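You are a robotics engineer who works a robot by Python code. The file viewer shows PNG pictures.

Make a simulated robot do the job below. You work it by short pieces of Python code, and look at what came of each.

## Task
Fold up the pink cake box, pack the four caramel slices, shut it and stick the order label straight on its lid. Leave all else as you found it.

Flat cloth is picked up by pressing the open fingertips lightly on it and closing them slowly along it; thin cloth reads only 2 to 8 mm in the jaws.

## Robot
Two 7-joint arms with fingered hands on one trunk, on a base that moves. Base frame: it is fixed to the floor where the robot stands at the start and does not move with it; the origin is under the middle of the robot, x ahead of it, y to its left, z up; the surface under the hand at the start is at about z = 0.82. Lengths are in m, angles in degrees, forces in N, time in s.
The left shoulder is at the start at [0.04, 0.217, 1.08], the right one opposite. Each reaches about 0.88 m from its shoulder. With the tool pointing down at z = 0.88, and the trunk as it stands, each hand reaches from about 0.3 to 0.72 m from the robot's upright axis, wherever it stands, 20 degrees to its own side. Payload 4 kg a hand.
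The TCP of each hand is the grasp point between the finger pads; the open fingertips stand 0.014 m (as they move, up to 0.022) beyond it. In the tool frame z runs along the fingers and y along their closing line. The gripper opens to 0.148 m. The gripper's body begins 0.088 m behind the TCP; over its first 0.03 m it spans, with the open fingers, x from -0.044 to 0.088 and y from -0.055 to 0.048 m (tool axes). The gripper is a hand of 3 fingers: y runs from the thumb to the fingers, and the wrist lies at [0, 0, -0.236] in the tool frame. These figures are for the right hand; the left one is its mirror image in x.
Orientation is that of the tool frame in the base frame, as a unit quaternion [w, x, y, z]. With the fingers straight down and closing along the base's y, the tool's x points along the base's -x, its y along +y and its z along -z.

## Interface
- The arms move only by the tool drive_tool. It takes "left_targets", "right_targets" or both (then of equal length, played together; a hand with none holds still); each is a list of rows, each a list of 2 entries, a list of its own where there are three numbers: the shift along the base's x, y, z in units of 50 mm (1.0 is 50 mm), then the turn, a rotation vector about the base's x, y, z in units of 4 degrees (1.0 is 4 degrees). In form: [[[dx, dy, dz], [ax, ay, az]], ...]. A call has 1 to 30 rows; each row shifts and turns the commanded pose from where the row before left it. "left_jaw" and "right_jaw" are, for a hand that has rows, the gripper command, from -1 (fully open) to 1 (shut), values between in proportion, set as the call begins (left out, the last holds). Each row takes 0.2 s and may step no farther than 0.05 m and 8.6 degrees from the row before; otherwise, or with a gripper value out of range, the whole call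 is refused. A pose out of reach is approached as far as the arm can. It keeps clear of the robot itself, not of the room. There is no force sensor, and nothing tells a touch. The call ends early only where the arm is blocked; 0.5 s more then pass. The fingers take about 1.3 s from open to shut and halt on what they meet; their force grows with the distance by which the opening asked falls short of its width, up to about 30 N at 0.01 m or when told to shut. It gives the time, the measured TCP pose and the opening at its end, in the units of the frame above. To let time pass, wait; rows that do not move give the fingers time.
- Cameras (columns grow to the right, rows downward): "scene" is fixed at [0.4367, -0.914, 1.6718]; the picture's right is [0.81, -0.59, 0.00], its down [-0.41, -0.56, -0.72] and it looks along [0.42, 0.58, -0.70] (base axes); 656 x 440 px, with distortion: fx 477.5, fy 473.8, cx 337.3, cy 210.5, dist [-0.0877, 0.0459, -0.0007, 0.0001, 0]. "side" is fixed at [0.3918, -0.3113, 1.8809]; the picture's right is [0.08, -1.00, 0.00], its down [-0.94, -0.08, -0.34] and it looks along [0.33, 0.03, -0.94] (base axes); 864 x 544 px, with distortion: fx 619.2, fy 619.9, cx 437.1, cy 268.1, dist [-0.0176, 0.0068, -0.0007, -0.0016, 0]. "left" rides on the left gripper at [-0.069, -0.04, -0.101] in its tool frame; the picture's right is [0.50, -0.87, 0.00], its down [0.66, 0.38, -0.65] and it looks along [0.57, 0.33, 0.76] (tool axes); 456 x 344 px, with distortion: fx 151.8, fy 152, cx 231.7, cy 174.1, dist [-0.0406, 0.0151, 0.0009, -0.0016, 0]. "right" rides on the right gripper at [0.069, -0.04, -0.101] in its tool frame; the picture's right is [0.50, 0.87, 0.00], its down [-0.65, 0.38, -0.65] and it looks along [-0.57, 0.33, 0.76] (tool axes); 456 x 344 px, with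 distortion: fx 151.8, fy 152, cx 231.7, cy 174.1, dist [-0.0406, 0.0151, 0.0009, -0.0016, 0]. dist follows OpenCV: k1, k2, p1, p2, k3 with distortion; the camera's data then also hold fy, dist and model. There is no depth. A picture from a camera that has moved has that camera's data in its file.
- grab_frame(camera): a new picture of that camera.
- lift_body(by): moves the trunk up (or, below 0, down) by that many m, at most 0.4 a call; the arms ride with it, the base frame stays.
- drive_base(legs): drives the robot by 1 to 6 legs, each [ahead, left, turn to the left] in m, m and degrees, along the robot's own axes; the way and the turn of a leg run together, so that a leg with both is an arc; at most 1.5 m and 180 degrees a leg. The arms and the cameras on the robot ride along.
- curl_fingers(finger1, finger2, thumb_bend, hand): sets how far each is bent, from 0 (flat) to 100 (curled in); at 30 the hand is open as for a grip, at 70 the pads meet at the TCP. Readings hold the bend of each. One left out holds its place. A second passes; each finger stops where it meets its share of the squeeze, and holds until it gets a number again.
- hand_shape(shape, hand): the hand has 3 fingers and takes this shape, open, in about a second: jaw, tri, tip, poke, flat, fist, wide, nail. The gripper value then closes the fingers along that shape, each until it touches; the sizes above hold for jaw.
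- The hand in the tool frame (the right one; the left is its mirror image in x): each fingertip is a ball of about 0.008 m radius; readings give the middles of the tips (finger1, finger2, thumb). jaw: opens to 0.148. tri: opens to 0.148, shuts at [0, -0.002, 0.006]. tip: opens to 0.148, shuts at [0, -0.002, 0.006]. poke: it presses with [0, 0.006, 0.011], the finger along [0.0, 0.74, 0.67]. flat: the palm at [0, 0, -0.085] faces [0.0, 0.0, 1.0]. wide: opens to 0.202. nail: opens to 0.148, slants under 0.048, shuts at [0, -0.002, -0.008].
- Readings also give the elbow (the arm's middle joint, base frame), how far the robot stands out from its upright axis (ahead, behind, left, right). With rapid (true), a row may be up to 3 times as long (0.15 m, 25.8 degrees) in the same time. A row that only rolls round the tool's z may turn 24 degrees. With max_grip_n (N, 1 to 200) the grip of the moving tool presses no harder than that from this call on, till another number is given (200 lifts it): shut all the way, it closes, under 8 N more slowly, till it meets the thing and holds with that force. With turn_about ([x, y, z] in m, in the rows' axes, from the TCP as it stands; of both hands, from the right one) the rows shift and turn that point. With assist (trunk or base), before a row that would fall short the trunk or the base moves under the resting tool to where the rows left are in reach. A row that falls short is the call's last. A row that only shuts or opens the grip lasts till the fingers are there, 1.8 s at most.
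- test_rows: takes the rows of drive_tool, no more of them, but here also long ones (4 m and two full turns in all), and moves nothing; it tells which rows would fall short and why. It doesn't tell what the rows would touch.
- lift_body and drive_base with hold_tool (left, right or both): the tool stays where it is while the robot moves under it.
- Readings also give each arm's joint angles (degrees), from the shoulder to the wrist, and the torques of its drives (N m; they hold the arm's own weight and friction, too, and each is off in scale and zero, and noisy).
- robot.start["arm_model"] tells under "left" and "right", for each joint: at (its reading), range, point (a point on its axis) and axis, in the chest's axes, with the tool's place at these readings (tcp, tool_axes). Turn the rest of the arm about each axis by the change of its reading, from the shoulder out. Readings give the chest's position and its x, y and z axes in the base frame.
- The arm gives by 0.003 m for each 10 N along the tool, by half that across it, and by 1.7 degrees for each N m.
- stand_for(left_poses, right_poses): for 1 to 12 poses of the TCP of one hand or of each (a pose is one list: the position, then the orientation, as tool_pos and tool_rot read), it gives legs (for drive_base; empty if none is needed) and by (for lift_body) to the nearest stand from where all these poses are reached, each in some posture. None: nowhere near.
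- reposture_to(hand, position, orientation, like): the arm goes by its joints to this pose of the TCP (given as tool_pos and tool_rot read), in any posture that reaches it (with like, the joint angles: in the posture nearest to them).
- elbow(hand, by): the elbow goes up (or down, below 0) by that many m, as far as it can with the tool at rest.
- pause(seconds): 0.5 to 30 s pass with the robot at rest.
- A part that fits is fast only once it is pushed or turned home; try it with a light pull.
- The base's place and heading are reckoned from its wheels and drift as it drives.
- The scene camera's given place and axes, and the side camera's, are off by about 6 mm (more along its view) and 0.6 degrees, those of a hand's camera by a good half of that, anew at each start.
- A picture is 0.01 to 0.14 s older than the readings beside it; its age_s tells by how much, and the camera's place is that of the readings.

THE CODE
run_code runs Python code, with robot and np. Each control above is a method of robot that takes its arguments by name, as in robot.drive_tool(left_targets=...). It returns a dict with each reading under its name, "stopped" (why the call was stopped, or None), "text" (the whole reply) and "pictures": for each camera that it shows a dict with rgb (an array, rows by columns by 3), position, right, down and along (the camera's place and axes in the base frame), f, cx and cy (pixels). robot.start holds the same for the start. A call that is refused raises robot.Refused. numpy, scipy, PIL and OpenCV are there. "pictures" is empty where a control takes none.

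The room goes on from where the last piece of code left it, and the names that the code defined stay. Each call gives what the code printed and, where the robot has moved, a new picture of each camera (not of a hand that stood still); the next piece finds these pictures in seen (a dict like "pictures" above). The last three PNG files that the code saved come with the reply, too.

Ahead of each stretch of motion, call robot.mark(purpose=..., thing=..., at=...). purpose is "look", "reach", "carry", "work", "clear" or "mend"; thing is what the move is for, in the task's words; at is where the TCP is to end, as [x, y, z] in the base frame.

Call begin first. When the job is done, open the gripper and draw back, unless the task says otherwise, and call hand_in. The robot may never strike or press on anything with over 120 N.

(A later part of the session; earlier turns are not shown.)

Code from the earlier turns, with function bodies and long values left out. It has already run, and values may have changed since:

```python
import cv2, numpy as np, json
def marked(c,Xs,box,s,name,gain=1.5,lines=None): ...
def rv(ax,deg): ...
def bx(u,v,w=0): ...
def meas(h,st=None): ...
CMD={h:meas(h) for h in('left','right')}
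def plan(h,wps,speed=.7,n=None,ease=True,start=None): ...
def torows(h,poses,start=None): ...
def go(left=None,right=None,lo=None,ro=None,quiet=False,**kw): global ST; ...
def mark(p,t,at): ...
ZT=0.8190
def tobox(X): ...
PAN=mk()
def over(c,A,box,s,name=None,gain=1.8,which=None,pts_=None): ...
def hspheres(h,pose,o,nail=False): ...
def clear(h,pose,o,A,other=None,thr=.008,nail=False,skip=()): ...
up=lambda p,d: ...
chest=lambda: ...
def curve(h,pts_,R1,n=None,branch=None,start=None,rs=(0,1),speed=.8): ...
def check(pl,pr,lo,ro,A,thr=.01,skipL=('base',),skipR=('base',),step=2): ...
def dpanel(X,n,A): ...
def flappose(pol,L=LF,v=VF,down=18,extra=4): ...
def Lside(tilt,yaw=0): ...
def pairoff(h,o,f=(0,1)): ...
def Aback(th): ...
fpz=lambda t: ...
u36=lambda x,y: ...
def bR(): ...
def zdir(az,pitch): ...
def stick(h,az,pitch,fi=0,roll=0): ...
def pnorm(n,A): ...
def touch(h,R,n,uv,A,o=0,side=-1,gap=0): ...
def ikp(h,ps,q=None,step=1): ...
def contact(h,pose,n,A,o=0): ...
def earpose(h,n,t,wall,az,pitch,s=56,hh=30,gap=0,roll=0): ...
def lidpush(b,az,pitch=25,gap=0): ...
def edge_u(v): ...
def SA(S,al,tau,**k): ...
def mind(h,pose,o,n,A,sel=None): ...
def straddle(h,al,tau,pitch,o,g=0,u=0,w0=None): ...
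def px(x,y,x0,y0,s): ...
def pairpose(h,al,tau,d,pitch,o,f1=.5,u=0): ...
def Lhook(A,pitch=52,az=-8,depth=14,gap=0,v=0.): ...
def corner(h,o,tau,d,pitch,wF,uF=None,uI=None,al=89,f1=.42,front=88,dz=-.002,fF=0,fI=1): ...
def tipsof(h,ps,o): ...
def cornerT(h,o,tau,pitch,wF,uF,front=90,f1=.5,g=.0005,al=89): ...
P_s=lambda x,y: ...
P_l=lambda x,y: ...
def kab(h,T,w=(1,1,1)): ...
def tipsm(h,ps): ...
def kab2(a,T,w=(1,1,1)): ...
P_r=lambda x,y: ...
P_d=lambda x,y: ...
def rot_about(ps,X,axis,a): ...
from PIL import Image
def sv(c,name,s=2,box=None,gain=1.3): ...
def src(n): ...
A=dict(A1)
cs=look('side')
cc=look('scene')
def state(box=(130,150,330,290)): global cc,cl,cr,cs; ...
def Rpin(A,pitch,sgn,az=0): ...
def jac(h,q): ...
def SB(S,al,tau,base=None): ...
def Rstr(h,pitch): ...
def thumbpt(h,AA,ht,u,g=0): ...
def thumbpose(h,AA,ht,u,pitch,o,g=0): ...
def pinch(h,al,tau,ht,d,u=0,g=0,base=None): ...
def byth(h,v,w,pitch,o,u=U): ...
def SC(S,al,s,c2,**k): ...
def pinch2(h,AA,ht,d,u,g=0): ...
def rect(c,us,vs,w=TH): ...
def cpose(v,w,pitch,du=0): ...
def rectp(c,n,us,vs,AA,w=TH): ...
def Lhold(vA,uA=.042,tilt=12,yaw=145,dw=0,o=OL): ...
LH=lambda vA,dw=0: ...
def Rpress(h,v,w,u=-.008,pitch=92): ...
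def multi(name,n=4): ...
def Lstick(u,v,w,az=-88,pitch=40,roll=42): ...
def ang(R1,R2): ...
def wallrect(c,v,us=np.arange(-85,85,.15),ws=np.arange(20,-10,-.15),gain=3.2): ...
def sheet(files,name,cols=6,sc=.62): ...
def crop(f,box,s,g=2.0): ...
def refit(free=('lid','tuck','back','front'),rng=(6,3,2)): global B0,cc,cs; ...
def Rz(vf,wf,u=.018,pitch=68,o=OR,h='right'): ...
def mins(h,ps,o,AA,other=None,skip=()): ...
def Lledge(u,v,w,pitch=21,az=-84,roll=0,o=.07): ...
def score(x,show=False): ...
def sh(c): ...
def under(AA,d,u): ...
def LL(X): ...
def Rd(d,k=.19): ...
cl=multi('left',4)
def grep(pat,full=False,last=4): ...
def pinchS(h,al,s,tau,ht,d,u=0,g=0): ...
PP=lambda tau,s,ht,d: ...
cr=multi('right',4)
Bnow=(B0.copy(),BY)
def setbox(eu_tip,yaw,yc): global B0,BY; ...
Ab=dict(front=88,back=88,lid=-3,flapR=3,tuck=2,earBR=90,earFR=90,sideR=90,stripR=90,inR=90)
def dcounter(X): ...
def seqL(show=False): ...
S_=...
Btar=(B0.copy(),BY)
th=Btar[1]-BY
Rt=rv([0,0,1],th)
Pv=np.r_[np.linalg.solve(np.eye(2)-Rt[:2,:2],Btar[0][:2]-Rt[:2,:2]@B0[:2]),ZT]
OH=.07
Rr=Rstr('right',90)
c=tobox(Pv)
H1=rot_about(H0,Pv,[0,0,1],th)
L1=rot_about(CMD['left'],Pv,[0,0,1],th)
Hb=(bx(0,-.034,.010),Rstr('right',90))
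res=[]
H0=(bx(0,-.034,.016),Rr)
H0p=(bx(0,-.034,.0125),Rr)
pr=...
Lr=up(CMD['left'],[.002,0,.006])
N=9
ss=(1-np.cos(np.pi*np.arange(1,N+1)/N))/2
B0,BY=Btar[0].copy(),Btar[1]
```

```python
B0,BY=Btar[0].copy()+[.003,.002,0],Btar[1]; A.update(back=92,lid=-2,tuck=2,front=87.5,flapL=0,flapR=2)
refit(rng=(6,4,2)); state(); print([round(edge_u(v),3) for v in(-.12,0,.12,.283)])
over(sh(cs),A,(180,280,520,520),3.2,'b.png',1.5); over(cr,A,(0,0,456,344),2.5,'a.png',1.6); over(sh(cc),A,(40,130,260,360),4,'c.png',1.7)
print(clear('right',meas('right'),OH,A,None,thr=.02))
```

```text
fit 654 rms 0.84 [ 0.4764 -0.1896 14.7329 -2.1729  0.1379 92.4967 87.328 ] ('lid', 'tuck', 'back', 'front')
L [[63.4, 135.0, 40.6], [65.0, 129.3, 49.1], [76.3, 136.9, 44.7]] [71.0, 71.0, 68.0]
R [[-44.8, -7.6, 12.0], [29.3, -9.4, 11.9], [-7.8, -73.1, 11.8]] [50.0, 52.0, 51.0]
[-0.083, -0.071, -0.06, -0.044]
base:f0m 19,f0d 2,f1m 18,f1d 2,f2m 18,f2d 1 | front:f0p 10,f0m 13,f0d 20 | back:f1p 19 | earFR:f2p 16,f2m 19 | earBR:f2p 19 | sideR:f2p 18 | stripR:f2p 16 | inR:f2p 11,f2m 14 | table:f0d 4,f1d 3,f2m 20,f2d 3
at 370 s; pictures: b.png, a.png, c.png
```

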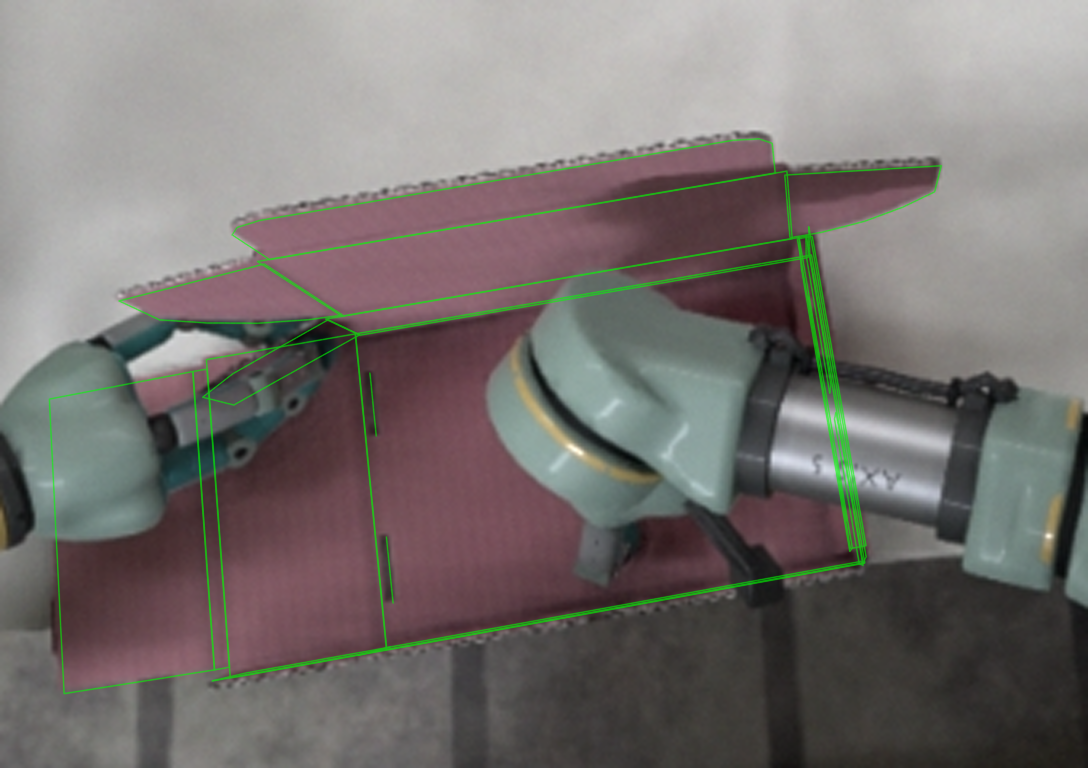

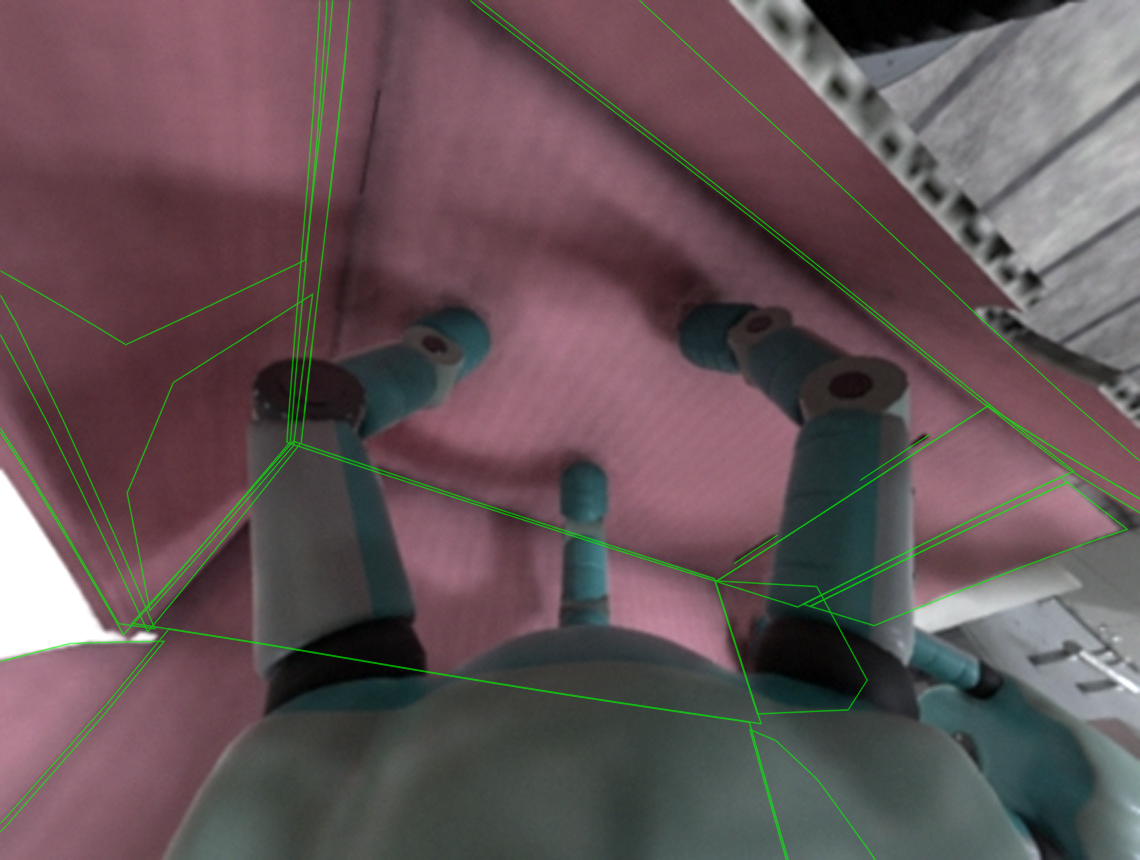

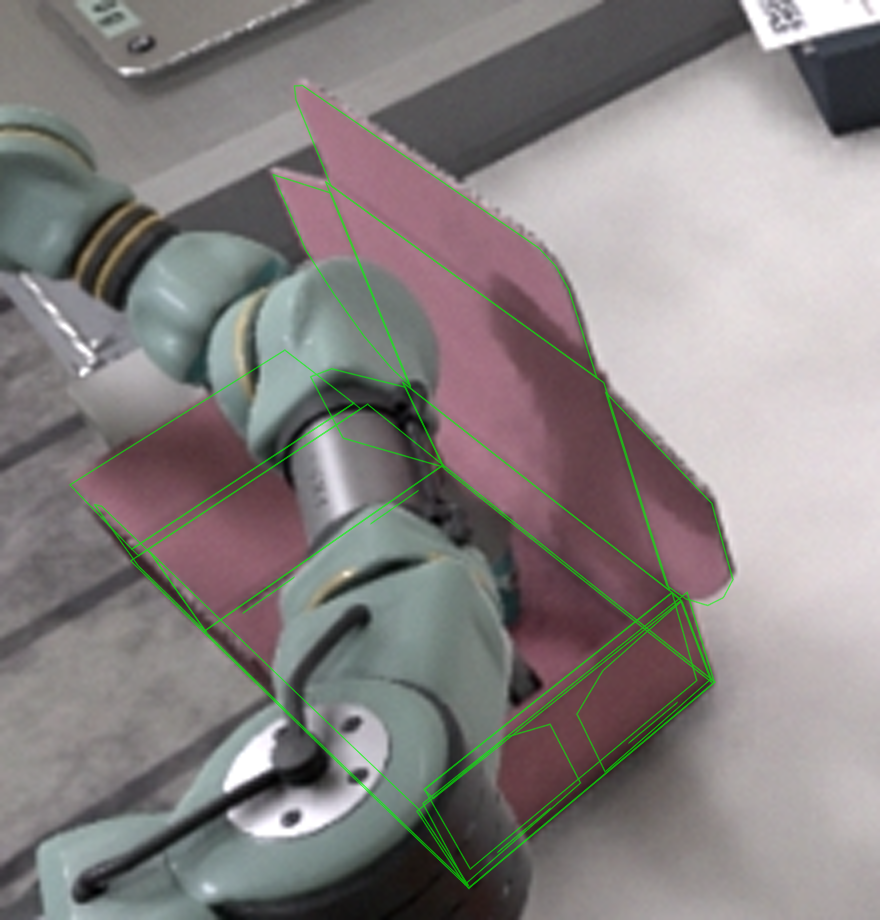

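```python
cr=multi('right',10); print(tobox(cr['position'])*1000)
a=rect(cr,np.arange(-90,90,.17),np.arange(-135,-85,.17)); a=np.clip(a*2.8,0,255).astype(np.uint8).transpose(1,0,2)
b=rect(cr,np.arange(-90,90,.17),np.arange(95,145,.17)); b=np.clip(b*2.2,0,255).astype(np.uint8).transpose(1,0,2)
for im,v0,vs in((a,-135,(-122,-117.2,-112.2)),(b,95,(112.2,117.2,122))):
    im=im
    for v in vs: im[int(round((v-v0)/.17)),::14]=(0,255,0)
Image.fromarray(np.vstack([a,b])).save('a.png'); marked(cr,None,(110,0,200,150),7,'b.png',2.8)
marked(multi('side',8),None,(395,340,465,470),8,'c.png',2.4);
```

```text
[-74.20036884 -66.29467673 121.34677906]
at 370 s; pictures: a.png, b.png, c.png
```

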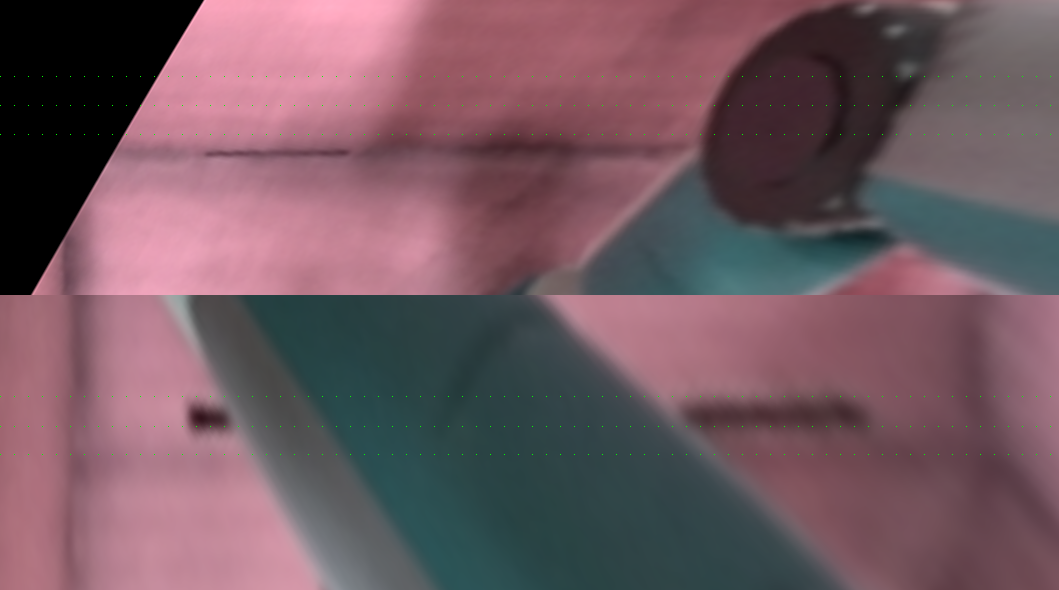

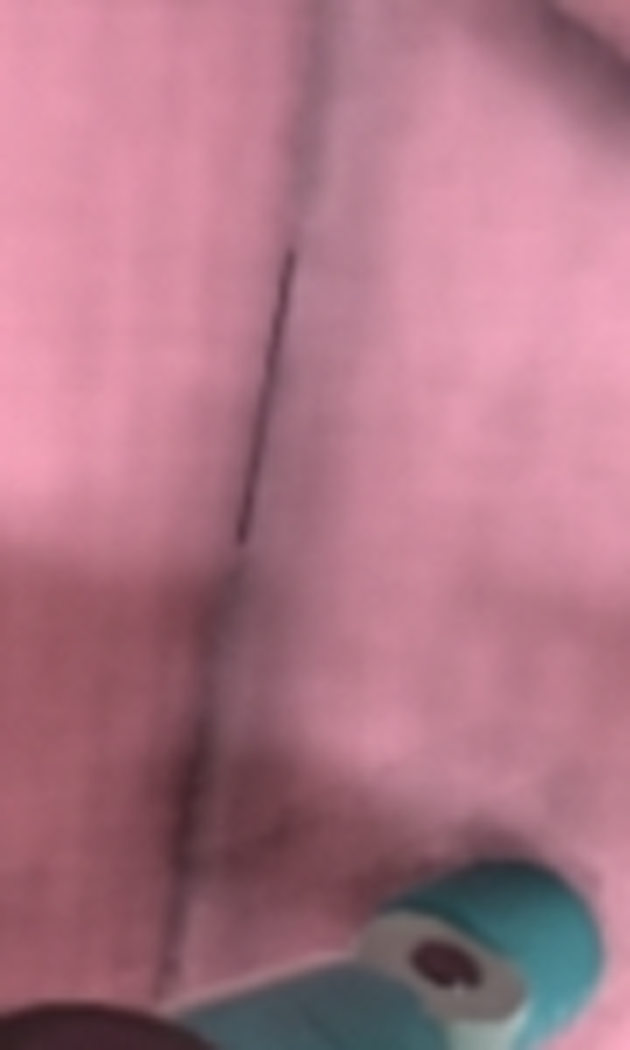

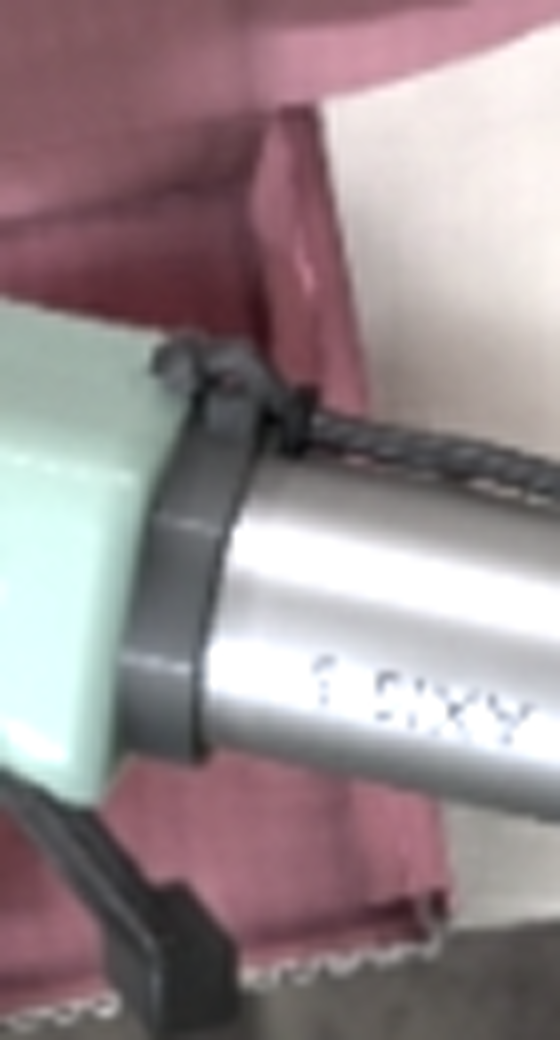

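```python
Ab.update(front=87,back=89,lid=-2,tuck=1,flapR=2)
Hb=(bx(-.0075,-.030,.0095),CMD['right'][1]); print(tobox(CMD['right'][0]))
tabB=[(8,89,-90,42,58,33,45),(25,90,-90,42,57,33,45),(50,90,-90,43,56,31,45),(70,89,-88,45,55,30,42),(90,87,-84,47,54,28,40),(110,86,-80,50,54,26,38),(130,85,-76,52,54,25,36),(153,85,-72,54,54,24,35)]
EB=[]
for t,wl,az,pi,s,hh,ro in tabB:
    ps,AA=earpose('left','earBL',t,wl,az,pi,s,hh,roll=ro); EB.append(ps)
    print(t,(tobox(ps[0])*1000).round(),contact('left',ps,'earBL',AA),clear('left',ps,0,AA,(meas('right'),OH),thr=.012,skip=('earBL',)))
print([q for q,e in ikp('left',EB)][::2])
P1=up(CMD['left'],[-.012,.082,.028]); pre=up(EB[0],[.016,.004,.003])
pa=plan('left',[P1],n=4)
pb=curve('left',[bx(.085,.232,.062),bx(.106,.212,.045),pre[0]],pre[1],start=P1,n=9,rs=(0,.8))
check(pa,None,.03,OH,dict(A,earBL=15),thr=.004,skipL=(),skipR=tuple(PAN),step=1); print('--')
for i,p_ in enumerate(pb): print(i,clear('left',p_,max(0,.03-.015*i),dict(A,earBL=10,back=88),None,thr=.006),'cnt %.0f'%((dcounter(hspheres('left',p_,0)[0])-hspheres('left',p_,0)[1]).min()*1000))
print(robot.test_rows(left_targets=torows('left',pa+pb+plan('left',EB,start=pre,n=16)))['text'][:150])
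```

```text
[-0.00697818 -0.03101888  0.0125    ]
8 [103. 186.  38.] ('f0m', array([118., 196.])) 
25 [ 75. 185.  38.] ('f0m', array([118., 201.])) 
50 [ 46. 170.  36.] ('f0d', array([109., 183.])) 
70 [ 33. 156.  36.] ('f1d', array([115., 171.])) 
90 [ 27. 140.  36.] ('f1m', array([135., 166.])) 
110 [ 24. 123.  35.] ('f1m', array([132., 168.])) 
130 [ 27. 105.  35.] ('f1m', array([131., 171.])) 
153 [37. 85. 33.] ('f1m', array([130., 174.])) 
[array([ 62.,  48., -54.,  83., -97.,  86.,  54.]), array([ 57.,  53., -52.,  99., -99.,  80.,  67.]), array([  58.,   51.,  -54.,  109., -110.,   78.,   92.]), array([  62.,   46.,  -58.,  113., -124.,   82.,  114.])]
0 L[  ] R[ table:f0d -2,f1d -2,f2d -2 ]
--
0  cnt 19
1  cnt 13
2  cnt 10
3  cnt 11
4  cnt 19
5  cnt 28
6  cnt 36
7  cnt 44
8  cnt 50
every row is in reach
left fingertips at the last pose, as now bent (base frame): [[0.491, -0.101, 0.849], [0.5, -0.101, 0.853], [0.497, -0.09, 0.845]
at 370 s; pictures: scene, side
```

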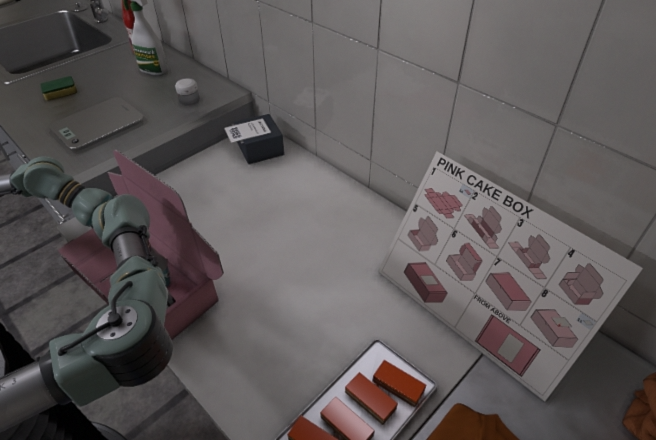

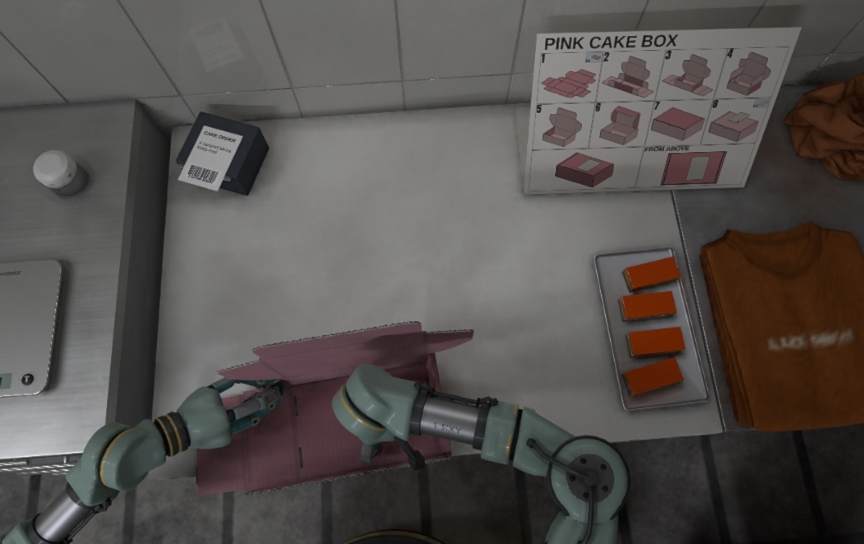

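```python
P1=up(CMD['left'],[-.008,.068,.046])
pa=plan('left',[P1],n=4)
pb=curve('left',[bx(.092,.218,.076),bx(.114,.204,.052),pre[0]],pre[1],start=P1,n=9,rs=(0,.75))
ok=True
for i,p_ in enumerate(pa+pb):
    o=.03 if i<4 else max(0,.03-.012*(i-3)); X,r,l=hspheres('left',p_,o); s=clear('left',p_,o,dict(A,earBL=12,back=89),None,thr=.004)
    print(i,s,'cnt %.0f'%((dcounter(X)-r).min()*1000))
    if (s and i>0) or (dcounter(X)-r).min()<.02: ok=False
if ok:
    mark('reach','pink cake box (left back ear)',pre[0])
    go(pa,plan('right',[up(CMD['right'],[0,0,-.004])],n=2),lo=.03,quiet=True)
    go(pb,None,lo=0,max_grip_n=60); A.update(back=88,earBL=10); refit(); state(); over(sh(cs),A,(180,280,520,520),3.2,'b.png',1.5); over(cl,A,(60,30,400,290),3,'a.png',1.6)
```

```text
0 earBL:f2d 2 cnt 55
1 earBL:f2d 3 cnt 57
2  cnt 52
3  cnt 38
4  cnt 33
5  cnt 27
6  cnt 23
7  cnt 24
8  cnt 28
9  cnt 34
10  cnt 39
11  cnt 45
12  cnt 50
at 370 s; pictures: none, as the robot has not moved
```

```python
mark('reach','pink cake box (left back ear)',pre[0])
go(pa,plan('right',[up(CMD['right'],[0,0,-.004])],n=2),lo=.03,quiet=True)
go(pb,None,lo=0,max_grip_n=60); A.update(back=88,earBL=10); refit(); state(); over(sh(cs),A,(180,280,520,520),3.2,'b.png',1.5); over(cl,A,(60,30,400,290),3,'a.png',1.6);
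```

```text
left pos [0.547  0.0264 0.8615] err [ 2.  -1.7  2. ] ang 0.3 open 0.0 bend [71.0, 71.0, 70.0] q [63.5, 46.9, -53.9, 78.4, -96.6, 88.0, 51.1] 
   tips [[-0.0055, 0.004, 0.0064], [0.0059, 0.0039, 0.0066], [0.0, -0.0038, 0.0065]] tq [15.16, 5.91, 6.28, 3.97, 0.81, -0.31, -0.01]
fit 578 rms 1.02 [ 0.4755 -0.1891 16.3764 -8.2139  0.1379 91.8714 87.1777] ('lid', 'tuck', 'back', 'front')
L [[119.7, 179.9, 37.5], [127.6, 174.2, 43.3], [129.1, 180.7, 36.2]] [71.0, 71.0, 70.0]
R [[-43.0, -7.1, 12.4], [31.3, -8.1, 12.8], [-8.2, -72.2, 12.7]] [52.0, 51.0, 51.0]
at 375 s; pictures: scene, left, side, b.png, a.png
```

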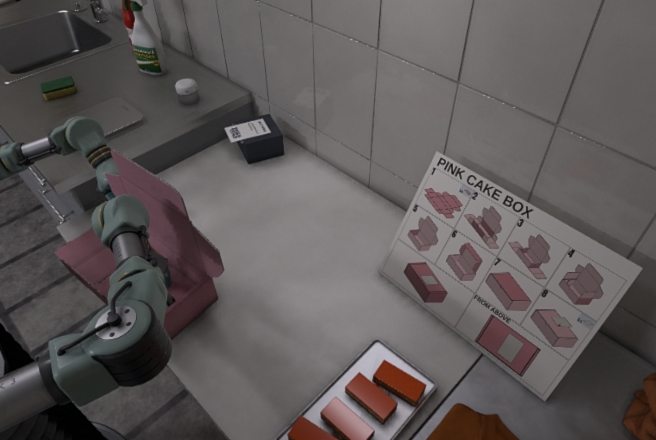

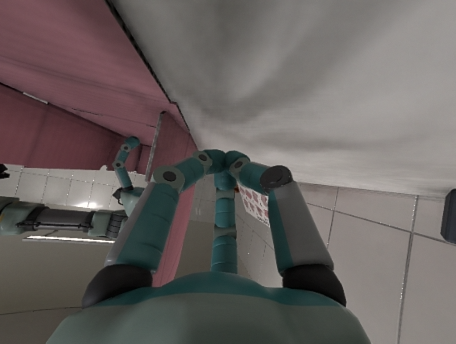

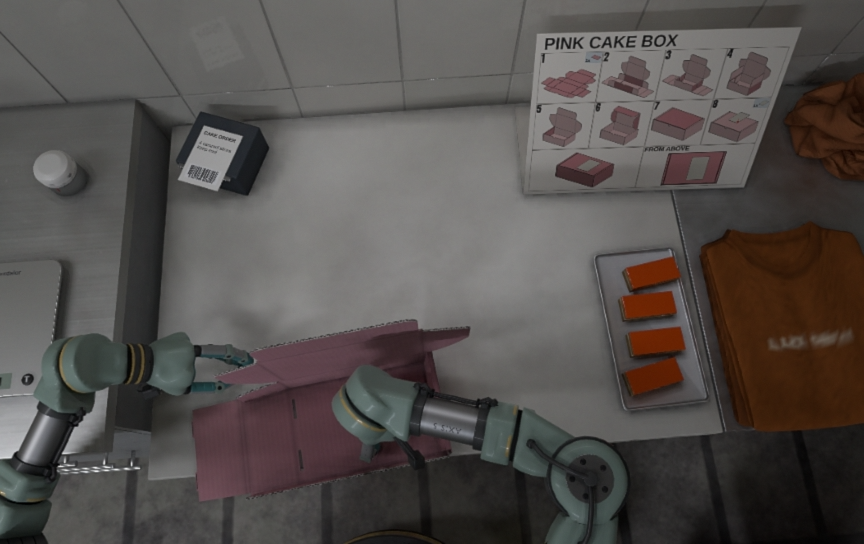

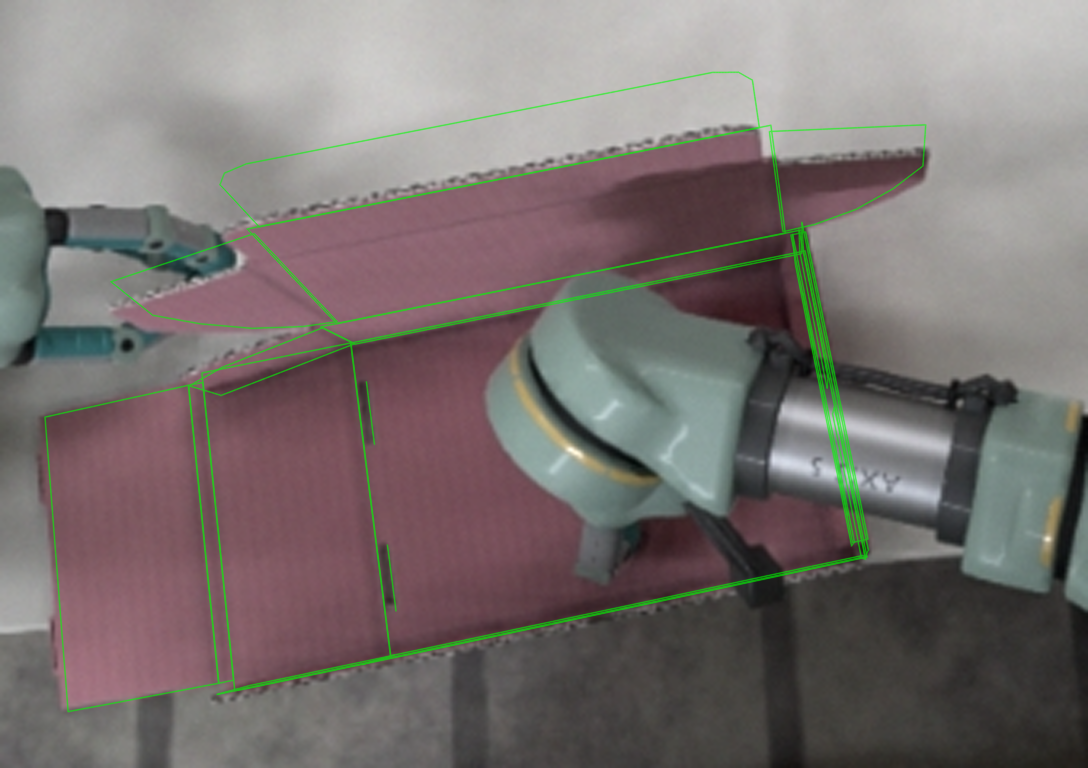

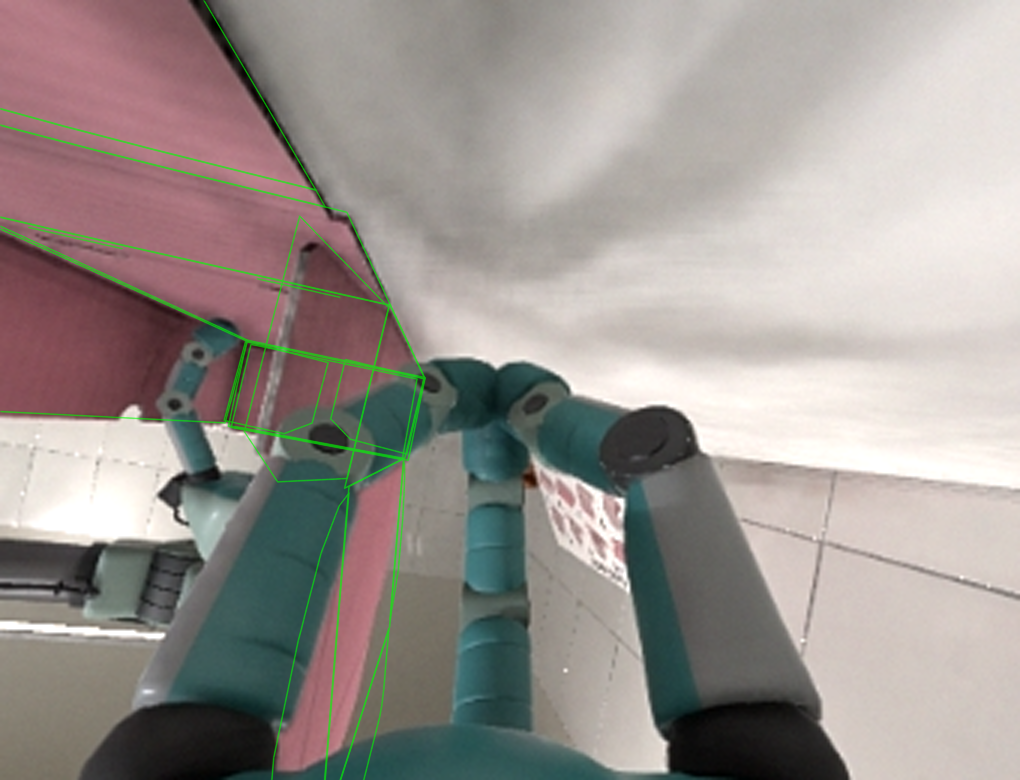

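```python
A.update(lid=-2,tuck=1,back=92); refit(rng=(4,2)); Ab.update(back=91)
tabB=[(8,91,-90,42,58,33,45),(25,91,-90,42,57,33,45),(50,91,-90,43,56,31,45),(70,90,-88,45,55,30,42),(90,89,-84,47,54,28,40),(110,88,-80,50,54,26,38),(130,87,-76,52,54,25,36),(153,87,-72,54,54,24,35)]
EB=[earpose('left','earBL',t,wl,az,pi,s,hh,roll=ro)[0] for t,wl,az,pi,s,hh,ro in tabB]
ps=plan('left',EB,speed=.42); print(len(ps))
mark('work','pink cake box (fold left back ear in)',ps[-1][0])
go(ps); A.update(earBL=153,back=88); refit(); state(); over(sh(cs),A,(180,280,520,520),3.2,'b.png',1.5); over(cr,A,(228,100,456,300),4.5,'a.png',1.8);
```

```text
fit 712 rms 0.88 [ 0.4753 -0.1882 16.4086 -0.939  -0.464  91.5272 87.1177] ('lid', 'tuck', 'back', 'front')
12
left pos [ 0.489  -0.0953  0.8527] err [ 1.8 -2.7  1.6] ang 0.6 open 0.0 bend [71.0, 71.0, 70.0] q [62.5, 42.1, -58.7, 115.0, -132.2, 86.2, 124.7] 
   tips [[-0.0055, 0.004, 0.0064], [0.0059, 0.0039, 0.0066], [0.0, -0.0038, 0.0065]] tq [14.47, 3.45, 6.01, 2.7, 0.08, -0.54, -0.01]
fit 737 rms 0.83 [ 0.4753 -0.1882 16.3418 -1.0264 -0.304  90.3145 87.1992] ('lid', 'tuck', 'back', 'front')
L [[31.2, 76.7, 28.6], [41.7, 74.6, 32.3], [38.9, 81.9, 26.6]] [71.0, 71.0, 70.0]
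R [[-43.2, -7.6, 11.9], [30.5, -9.8, 11.7], [-7.5, -74.2, 12.1]] [51.0, 51.0, 51.0]
at 378 s; pictures: scene, left, side, b.png, a.png
```

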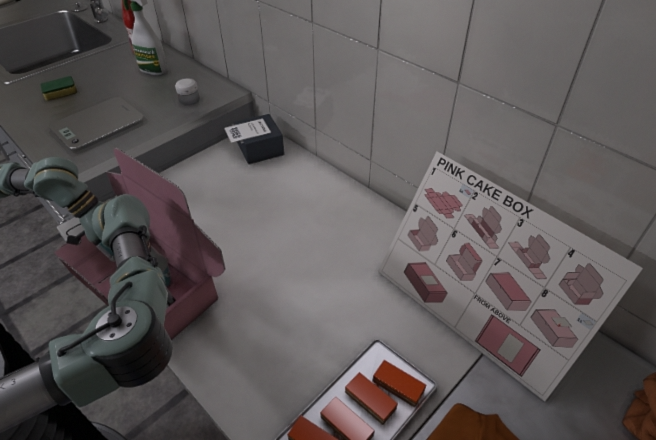

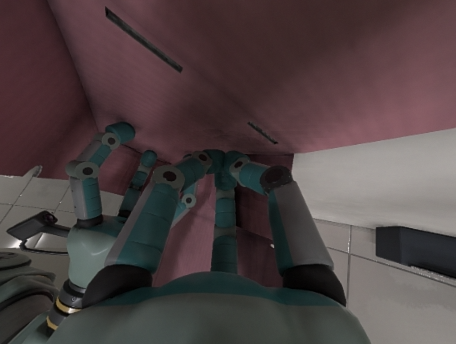

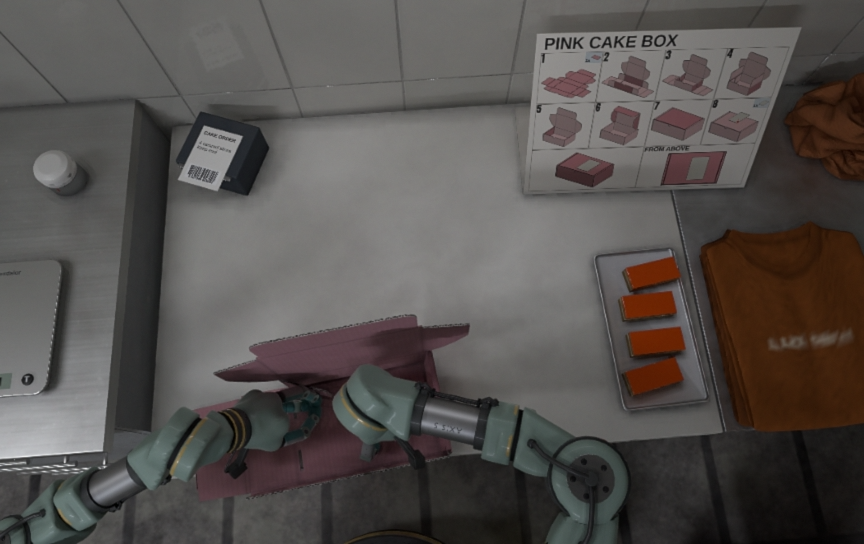

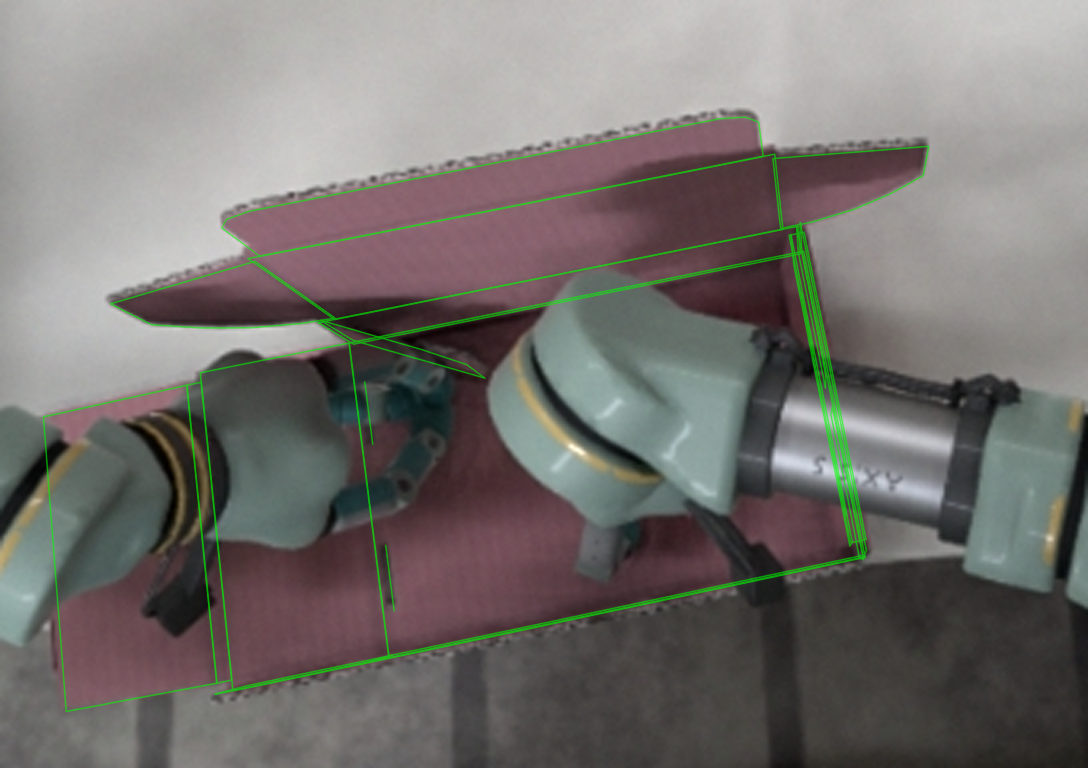

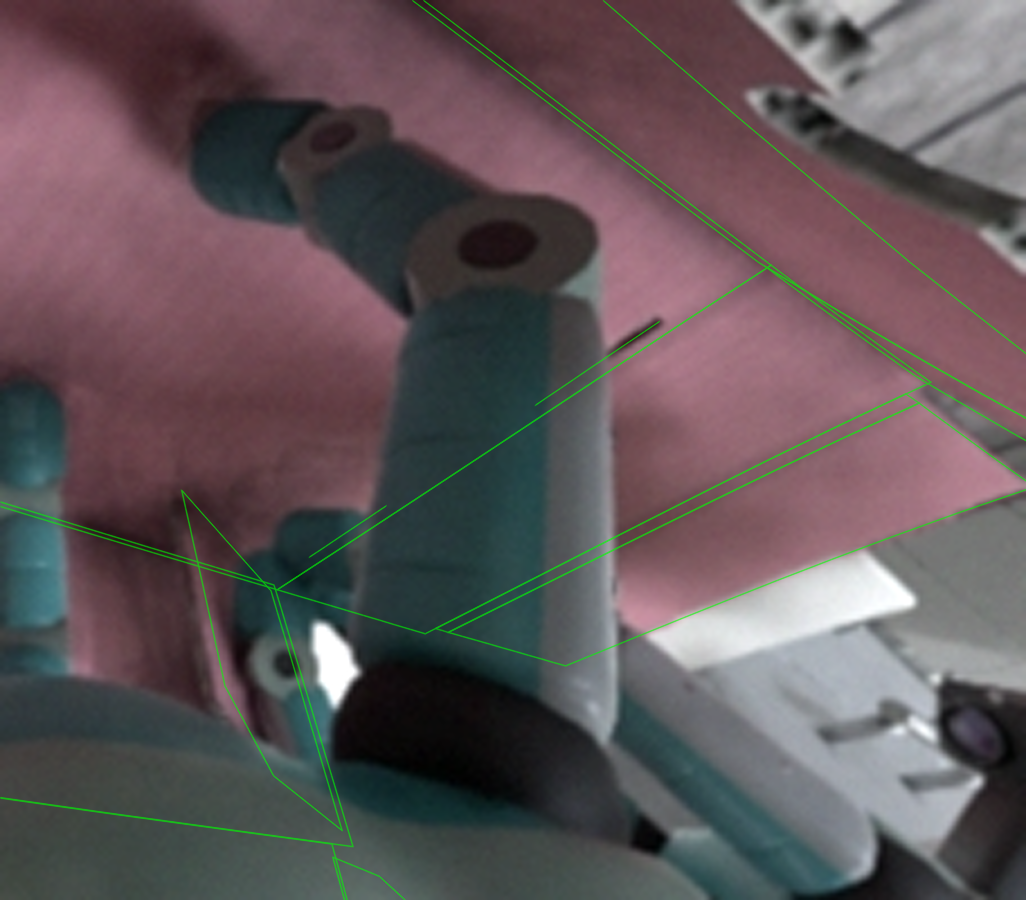

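```python
Ab.update(back=90,earBL=90,front=87)
tabF=[(0,87,-92,44,58,33,15),(12,88,-92,44,58,31,15),(30,90,-92,43,57,28,12),(50,90,-94,43,56,26,10),(70,89,-96,43,56,24,10),(90,88,-100,43,56,21,12),(110,87,-106,44,56,18,16),(130,86,-111,46,56,16,20),(152,86,-114,49,56,16,24)]
EF=[]
for t,wl,az,pi,s,hh,ro in tabF:
    ps,AA=earpose('left','earFL',t,wl,az,pi,s,hh,roll=ro); EF.append(ps)
    print(t,(tobox(ps[0])*1000).round(),contact('left',ps,'earFL',AA),clear('left',ps,0,AA,(meas('right'),OH),thr=.010,skip=('earFL',)))
preF=up(EF[0],[-.009,.002,.002])
pl=curve('left',[bx(.025,.112,.044),bx(.015,.155,.050),bx(-.025,.205,.054),bx(-.09,.224,.050),bx(-.130,.210,.040),preF[0]],preF[1],speed=.62,rs=(.05,.8))
print(len(pl)); check(pl,None,0,OH,lambda i:dict(Ab,earBL=[155,145,130,115,100,92,88,88][min(i,7)]),thr=.008,step=1,skipL=(),skipR=tuple(PAN)+('table',))
print([q for q,e in ikp('left',pl+EF)][::4]); print(robot.test_rows(left_targets=torows('left',pl+plan('left',EF,start=preF,n=14)))['text'][:150])
```

```text
0 [-115.  182.   36.] ('f1m', array([-148.,  184.])) 
12 [-98. 187.  35.] ('f1m', array([-147.,  189.])) 
30 [-74. 187.  33.] ('f1m', array([-130.,  185.])) 
50 [-52. 178.  31.] ('f1m', array([-127.,  189.])) sideL:f2m 8,f2d 10 | stripL:f2m 8
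70 [-34. 161.  30.] ('f1m', array([-125.,  193.])) sideL:f2m 7,f2d 9 | table:f2m 9
90 [-24. 138.  28.] ('f1d', array([-105.,  181.])) earBL:f1m 7 | sideL:f2m 6,f2d 7 | table:f2m 7,f2d 9
110 [-23. 117.  26.] ('f1d', array([-102.,  182.])) base:f2d 6 | earBL:f1p 2,f1m 0 | sideL:f2m 4,f2d 5 | table:f2m 6,f2d 7
130 [-29.  98.  25.] ('f0d', array([-98., 169.])) base:f2m 4,f2d 5 | earBL:f2m 5 | sideL:f2m 6,f2d 10 | table:f2m 6,f2d 7
152 [-37.  83.  24.] ('f0m', array([-110.,  153.])) base:f2m 5,f2d 5 | earBL:f2p -1,f2m 5 | table:f2m 7,f2d 7
14
0 L[ earBL:f1m 7 ] R[ table:f0d -6,f1d -6,f2d -6 ]
1 L[  ] R[ table:f0d -6,f1d -6,f2d -6 ]
[array([  63.,   43.,  -58.,  115., -130.,   86.,  123.]), array([  57.,   55.,  -50.,  117., -114.,   83.,  114.]), array([ 42.,  72., -42., 130., -99.,  72., 112.]), array([  37.,   72.,  -42.,  138., -101.,   65.,  121.]), array([  41.,   66.,  -44.,  127., -100.,   71.,  116.]), array([  56.,   48.,  -54.,  107., -101.,   85.,   93.])]
every row is in reach
left fingertips at the last pose, as now bent (base frame): [[0.413, -0.122, 0.841], [0.422, -0.126, 0.844], [0.422, -0.119, 0.8
at 378 s; pictures: scene, side
```

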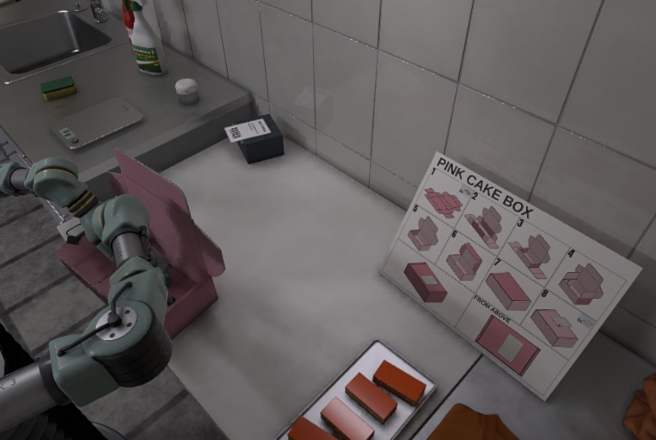

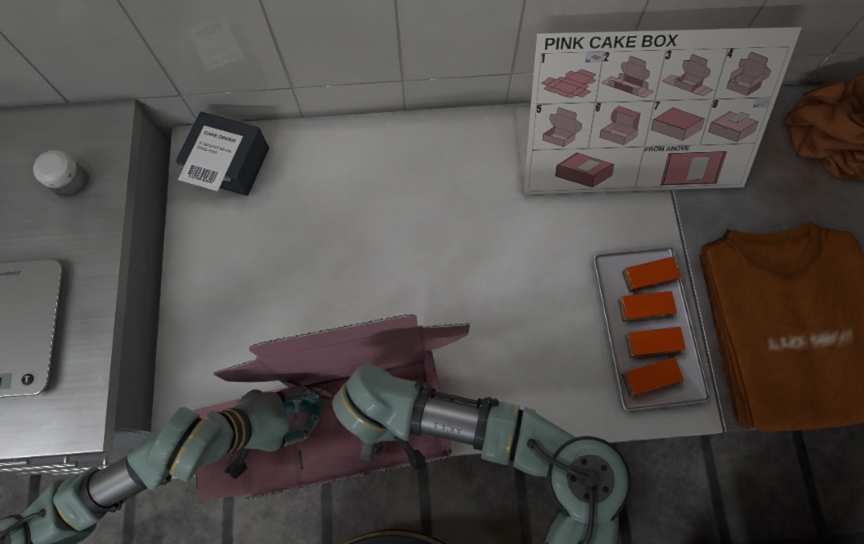

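```python
mark('reach','pink cake box (left front ear)',preF[0])
go(pl); A.update(earBL=88); refit(); state()
over(sh(cs),A,(220,340,380,510),6,'b.png',1.7); over(cr,A,(228,100,456,300),4.5,'a.png',1.8);
```

```text
left pos [ 0.3099 -0.0446  0.8557] err [ 3.  -2.  -1.6] ang 0.4 open 0.0 bend [71.0, 71.0, 70.0] q [38.4, 69.4, -43.0, 138.3, -104.3, 66.7, 123.6] 
   tips [[-0.0055, 0.004, 0.0064], [0.0059, 0.0039, 0.0066], [0.0, -0.0038, 0.0065]] tq [6.8, 10.14, 5.71, 3.05, 0.5, -0.66, 0.02]
fit 728 rms 0.82 [ 0.4755 -0.1877 16.3739 -2.0843  0.1204 90.9079 86.7997] ('lid', 'tuck', 'back', 'front')
L [[-128.0, 175.1, 34.0], [-117.0, 172.7, 36.0], [-120.5, 179.0, 29.6]] [71.0, 71.0, 70.0]
R [[-43.7, -8.2, 12.0], [31.2, -12.0, 12.8], [-8.5, -74.0, 11.8]] [51.0, 51.0, 50.0]
at 381 s; pictures: scene, left, side, b.png, a.png
```

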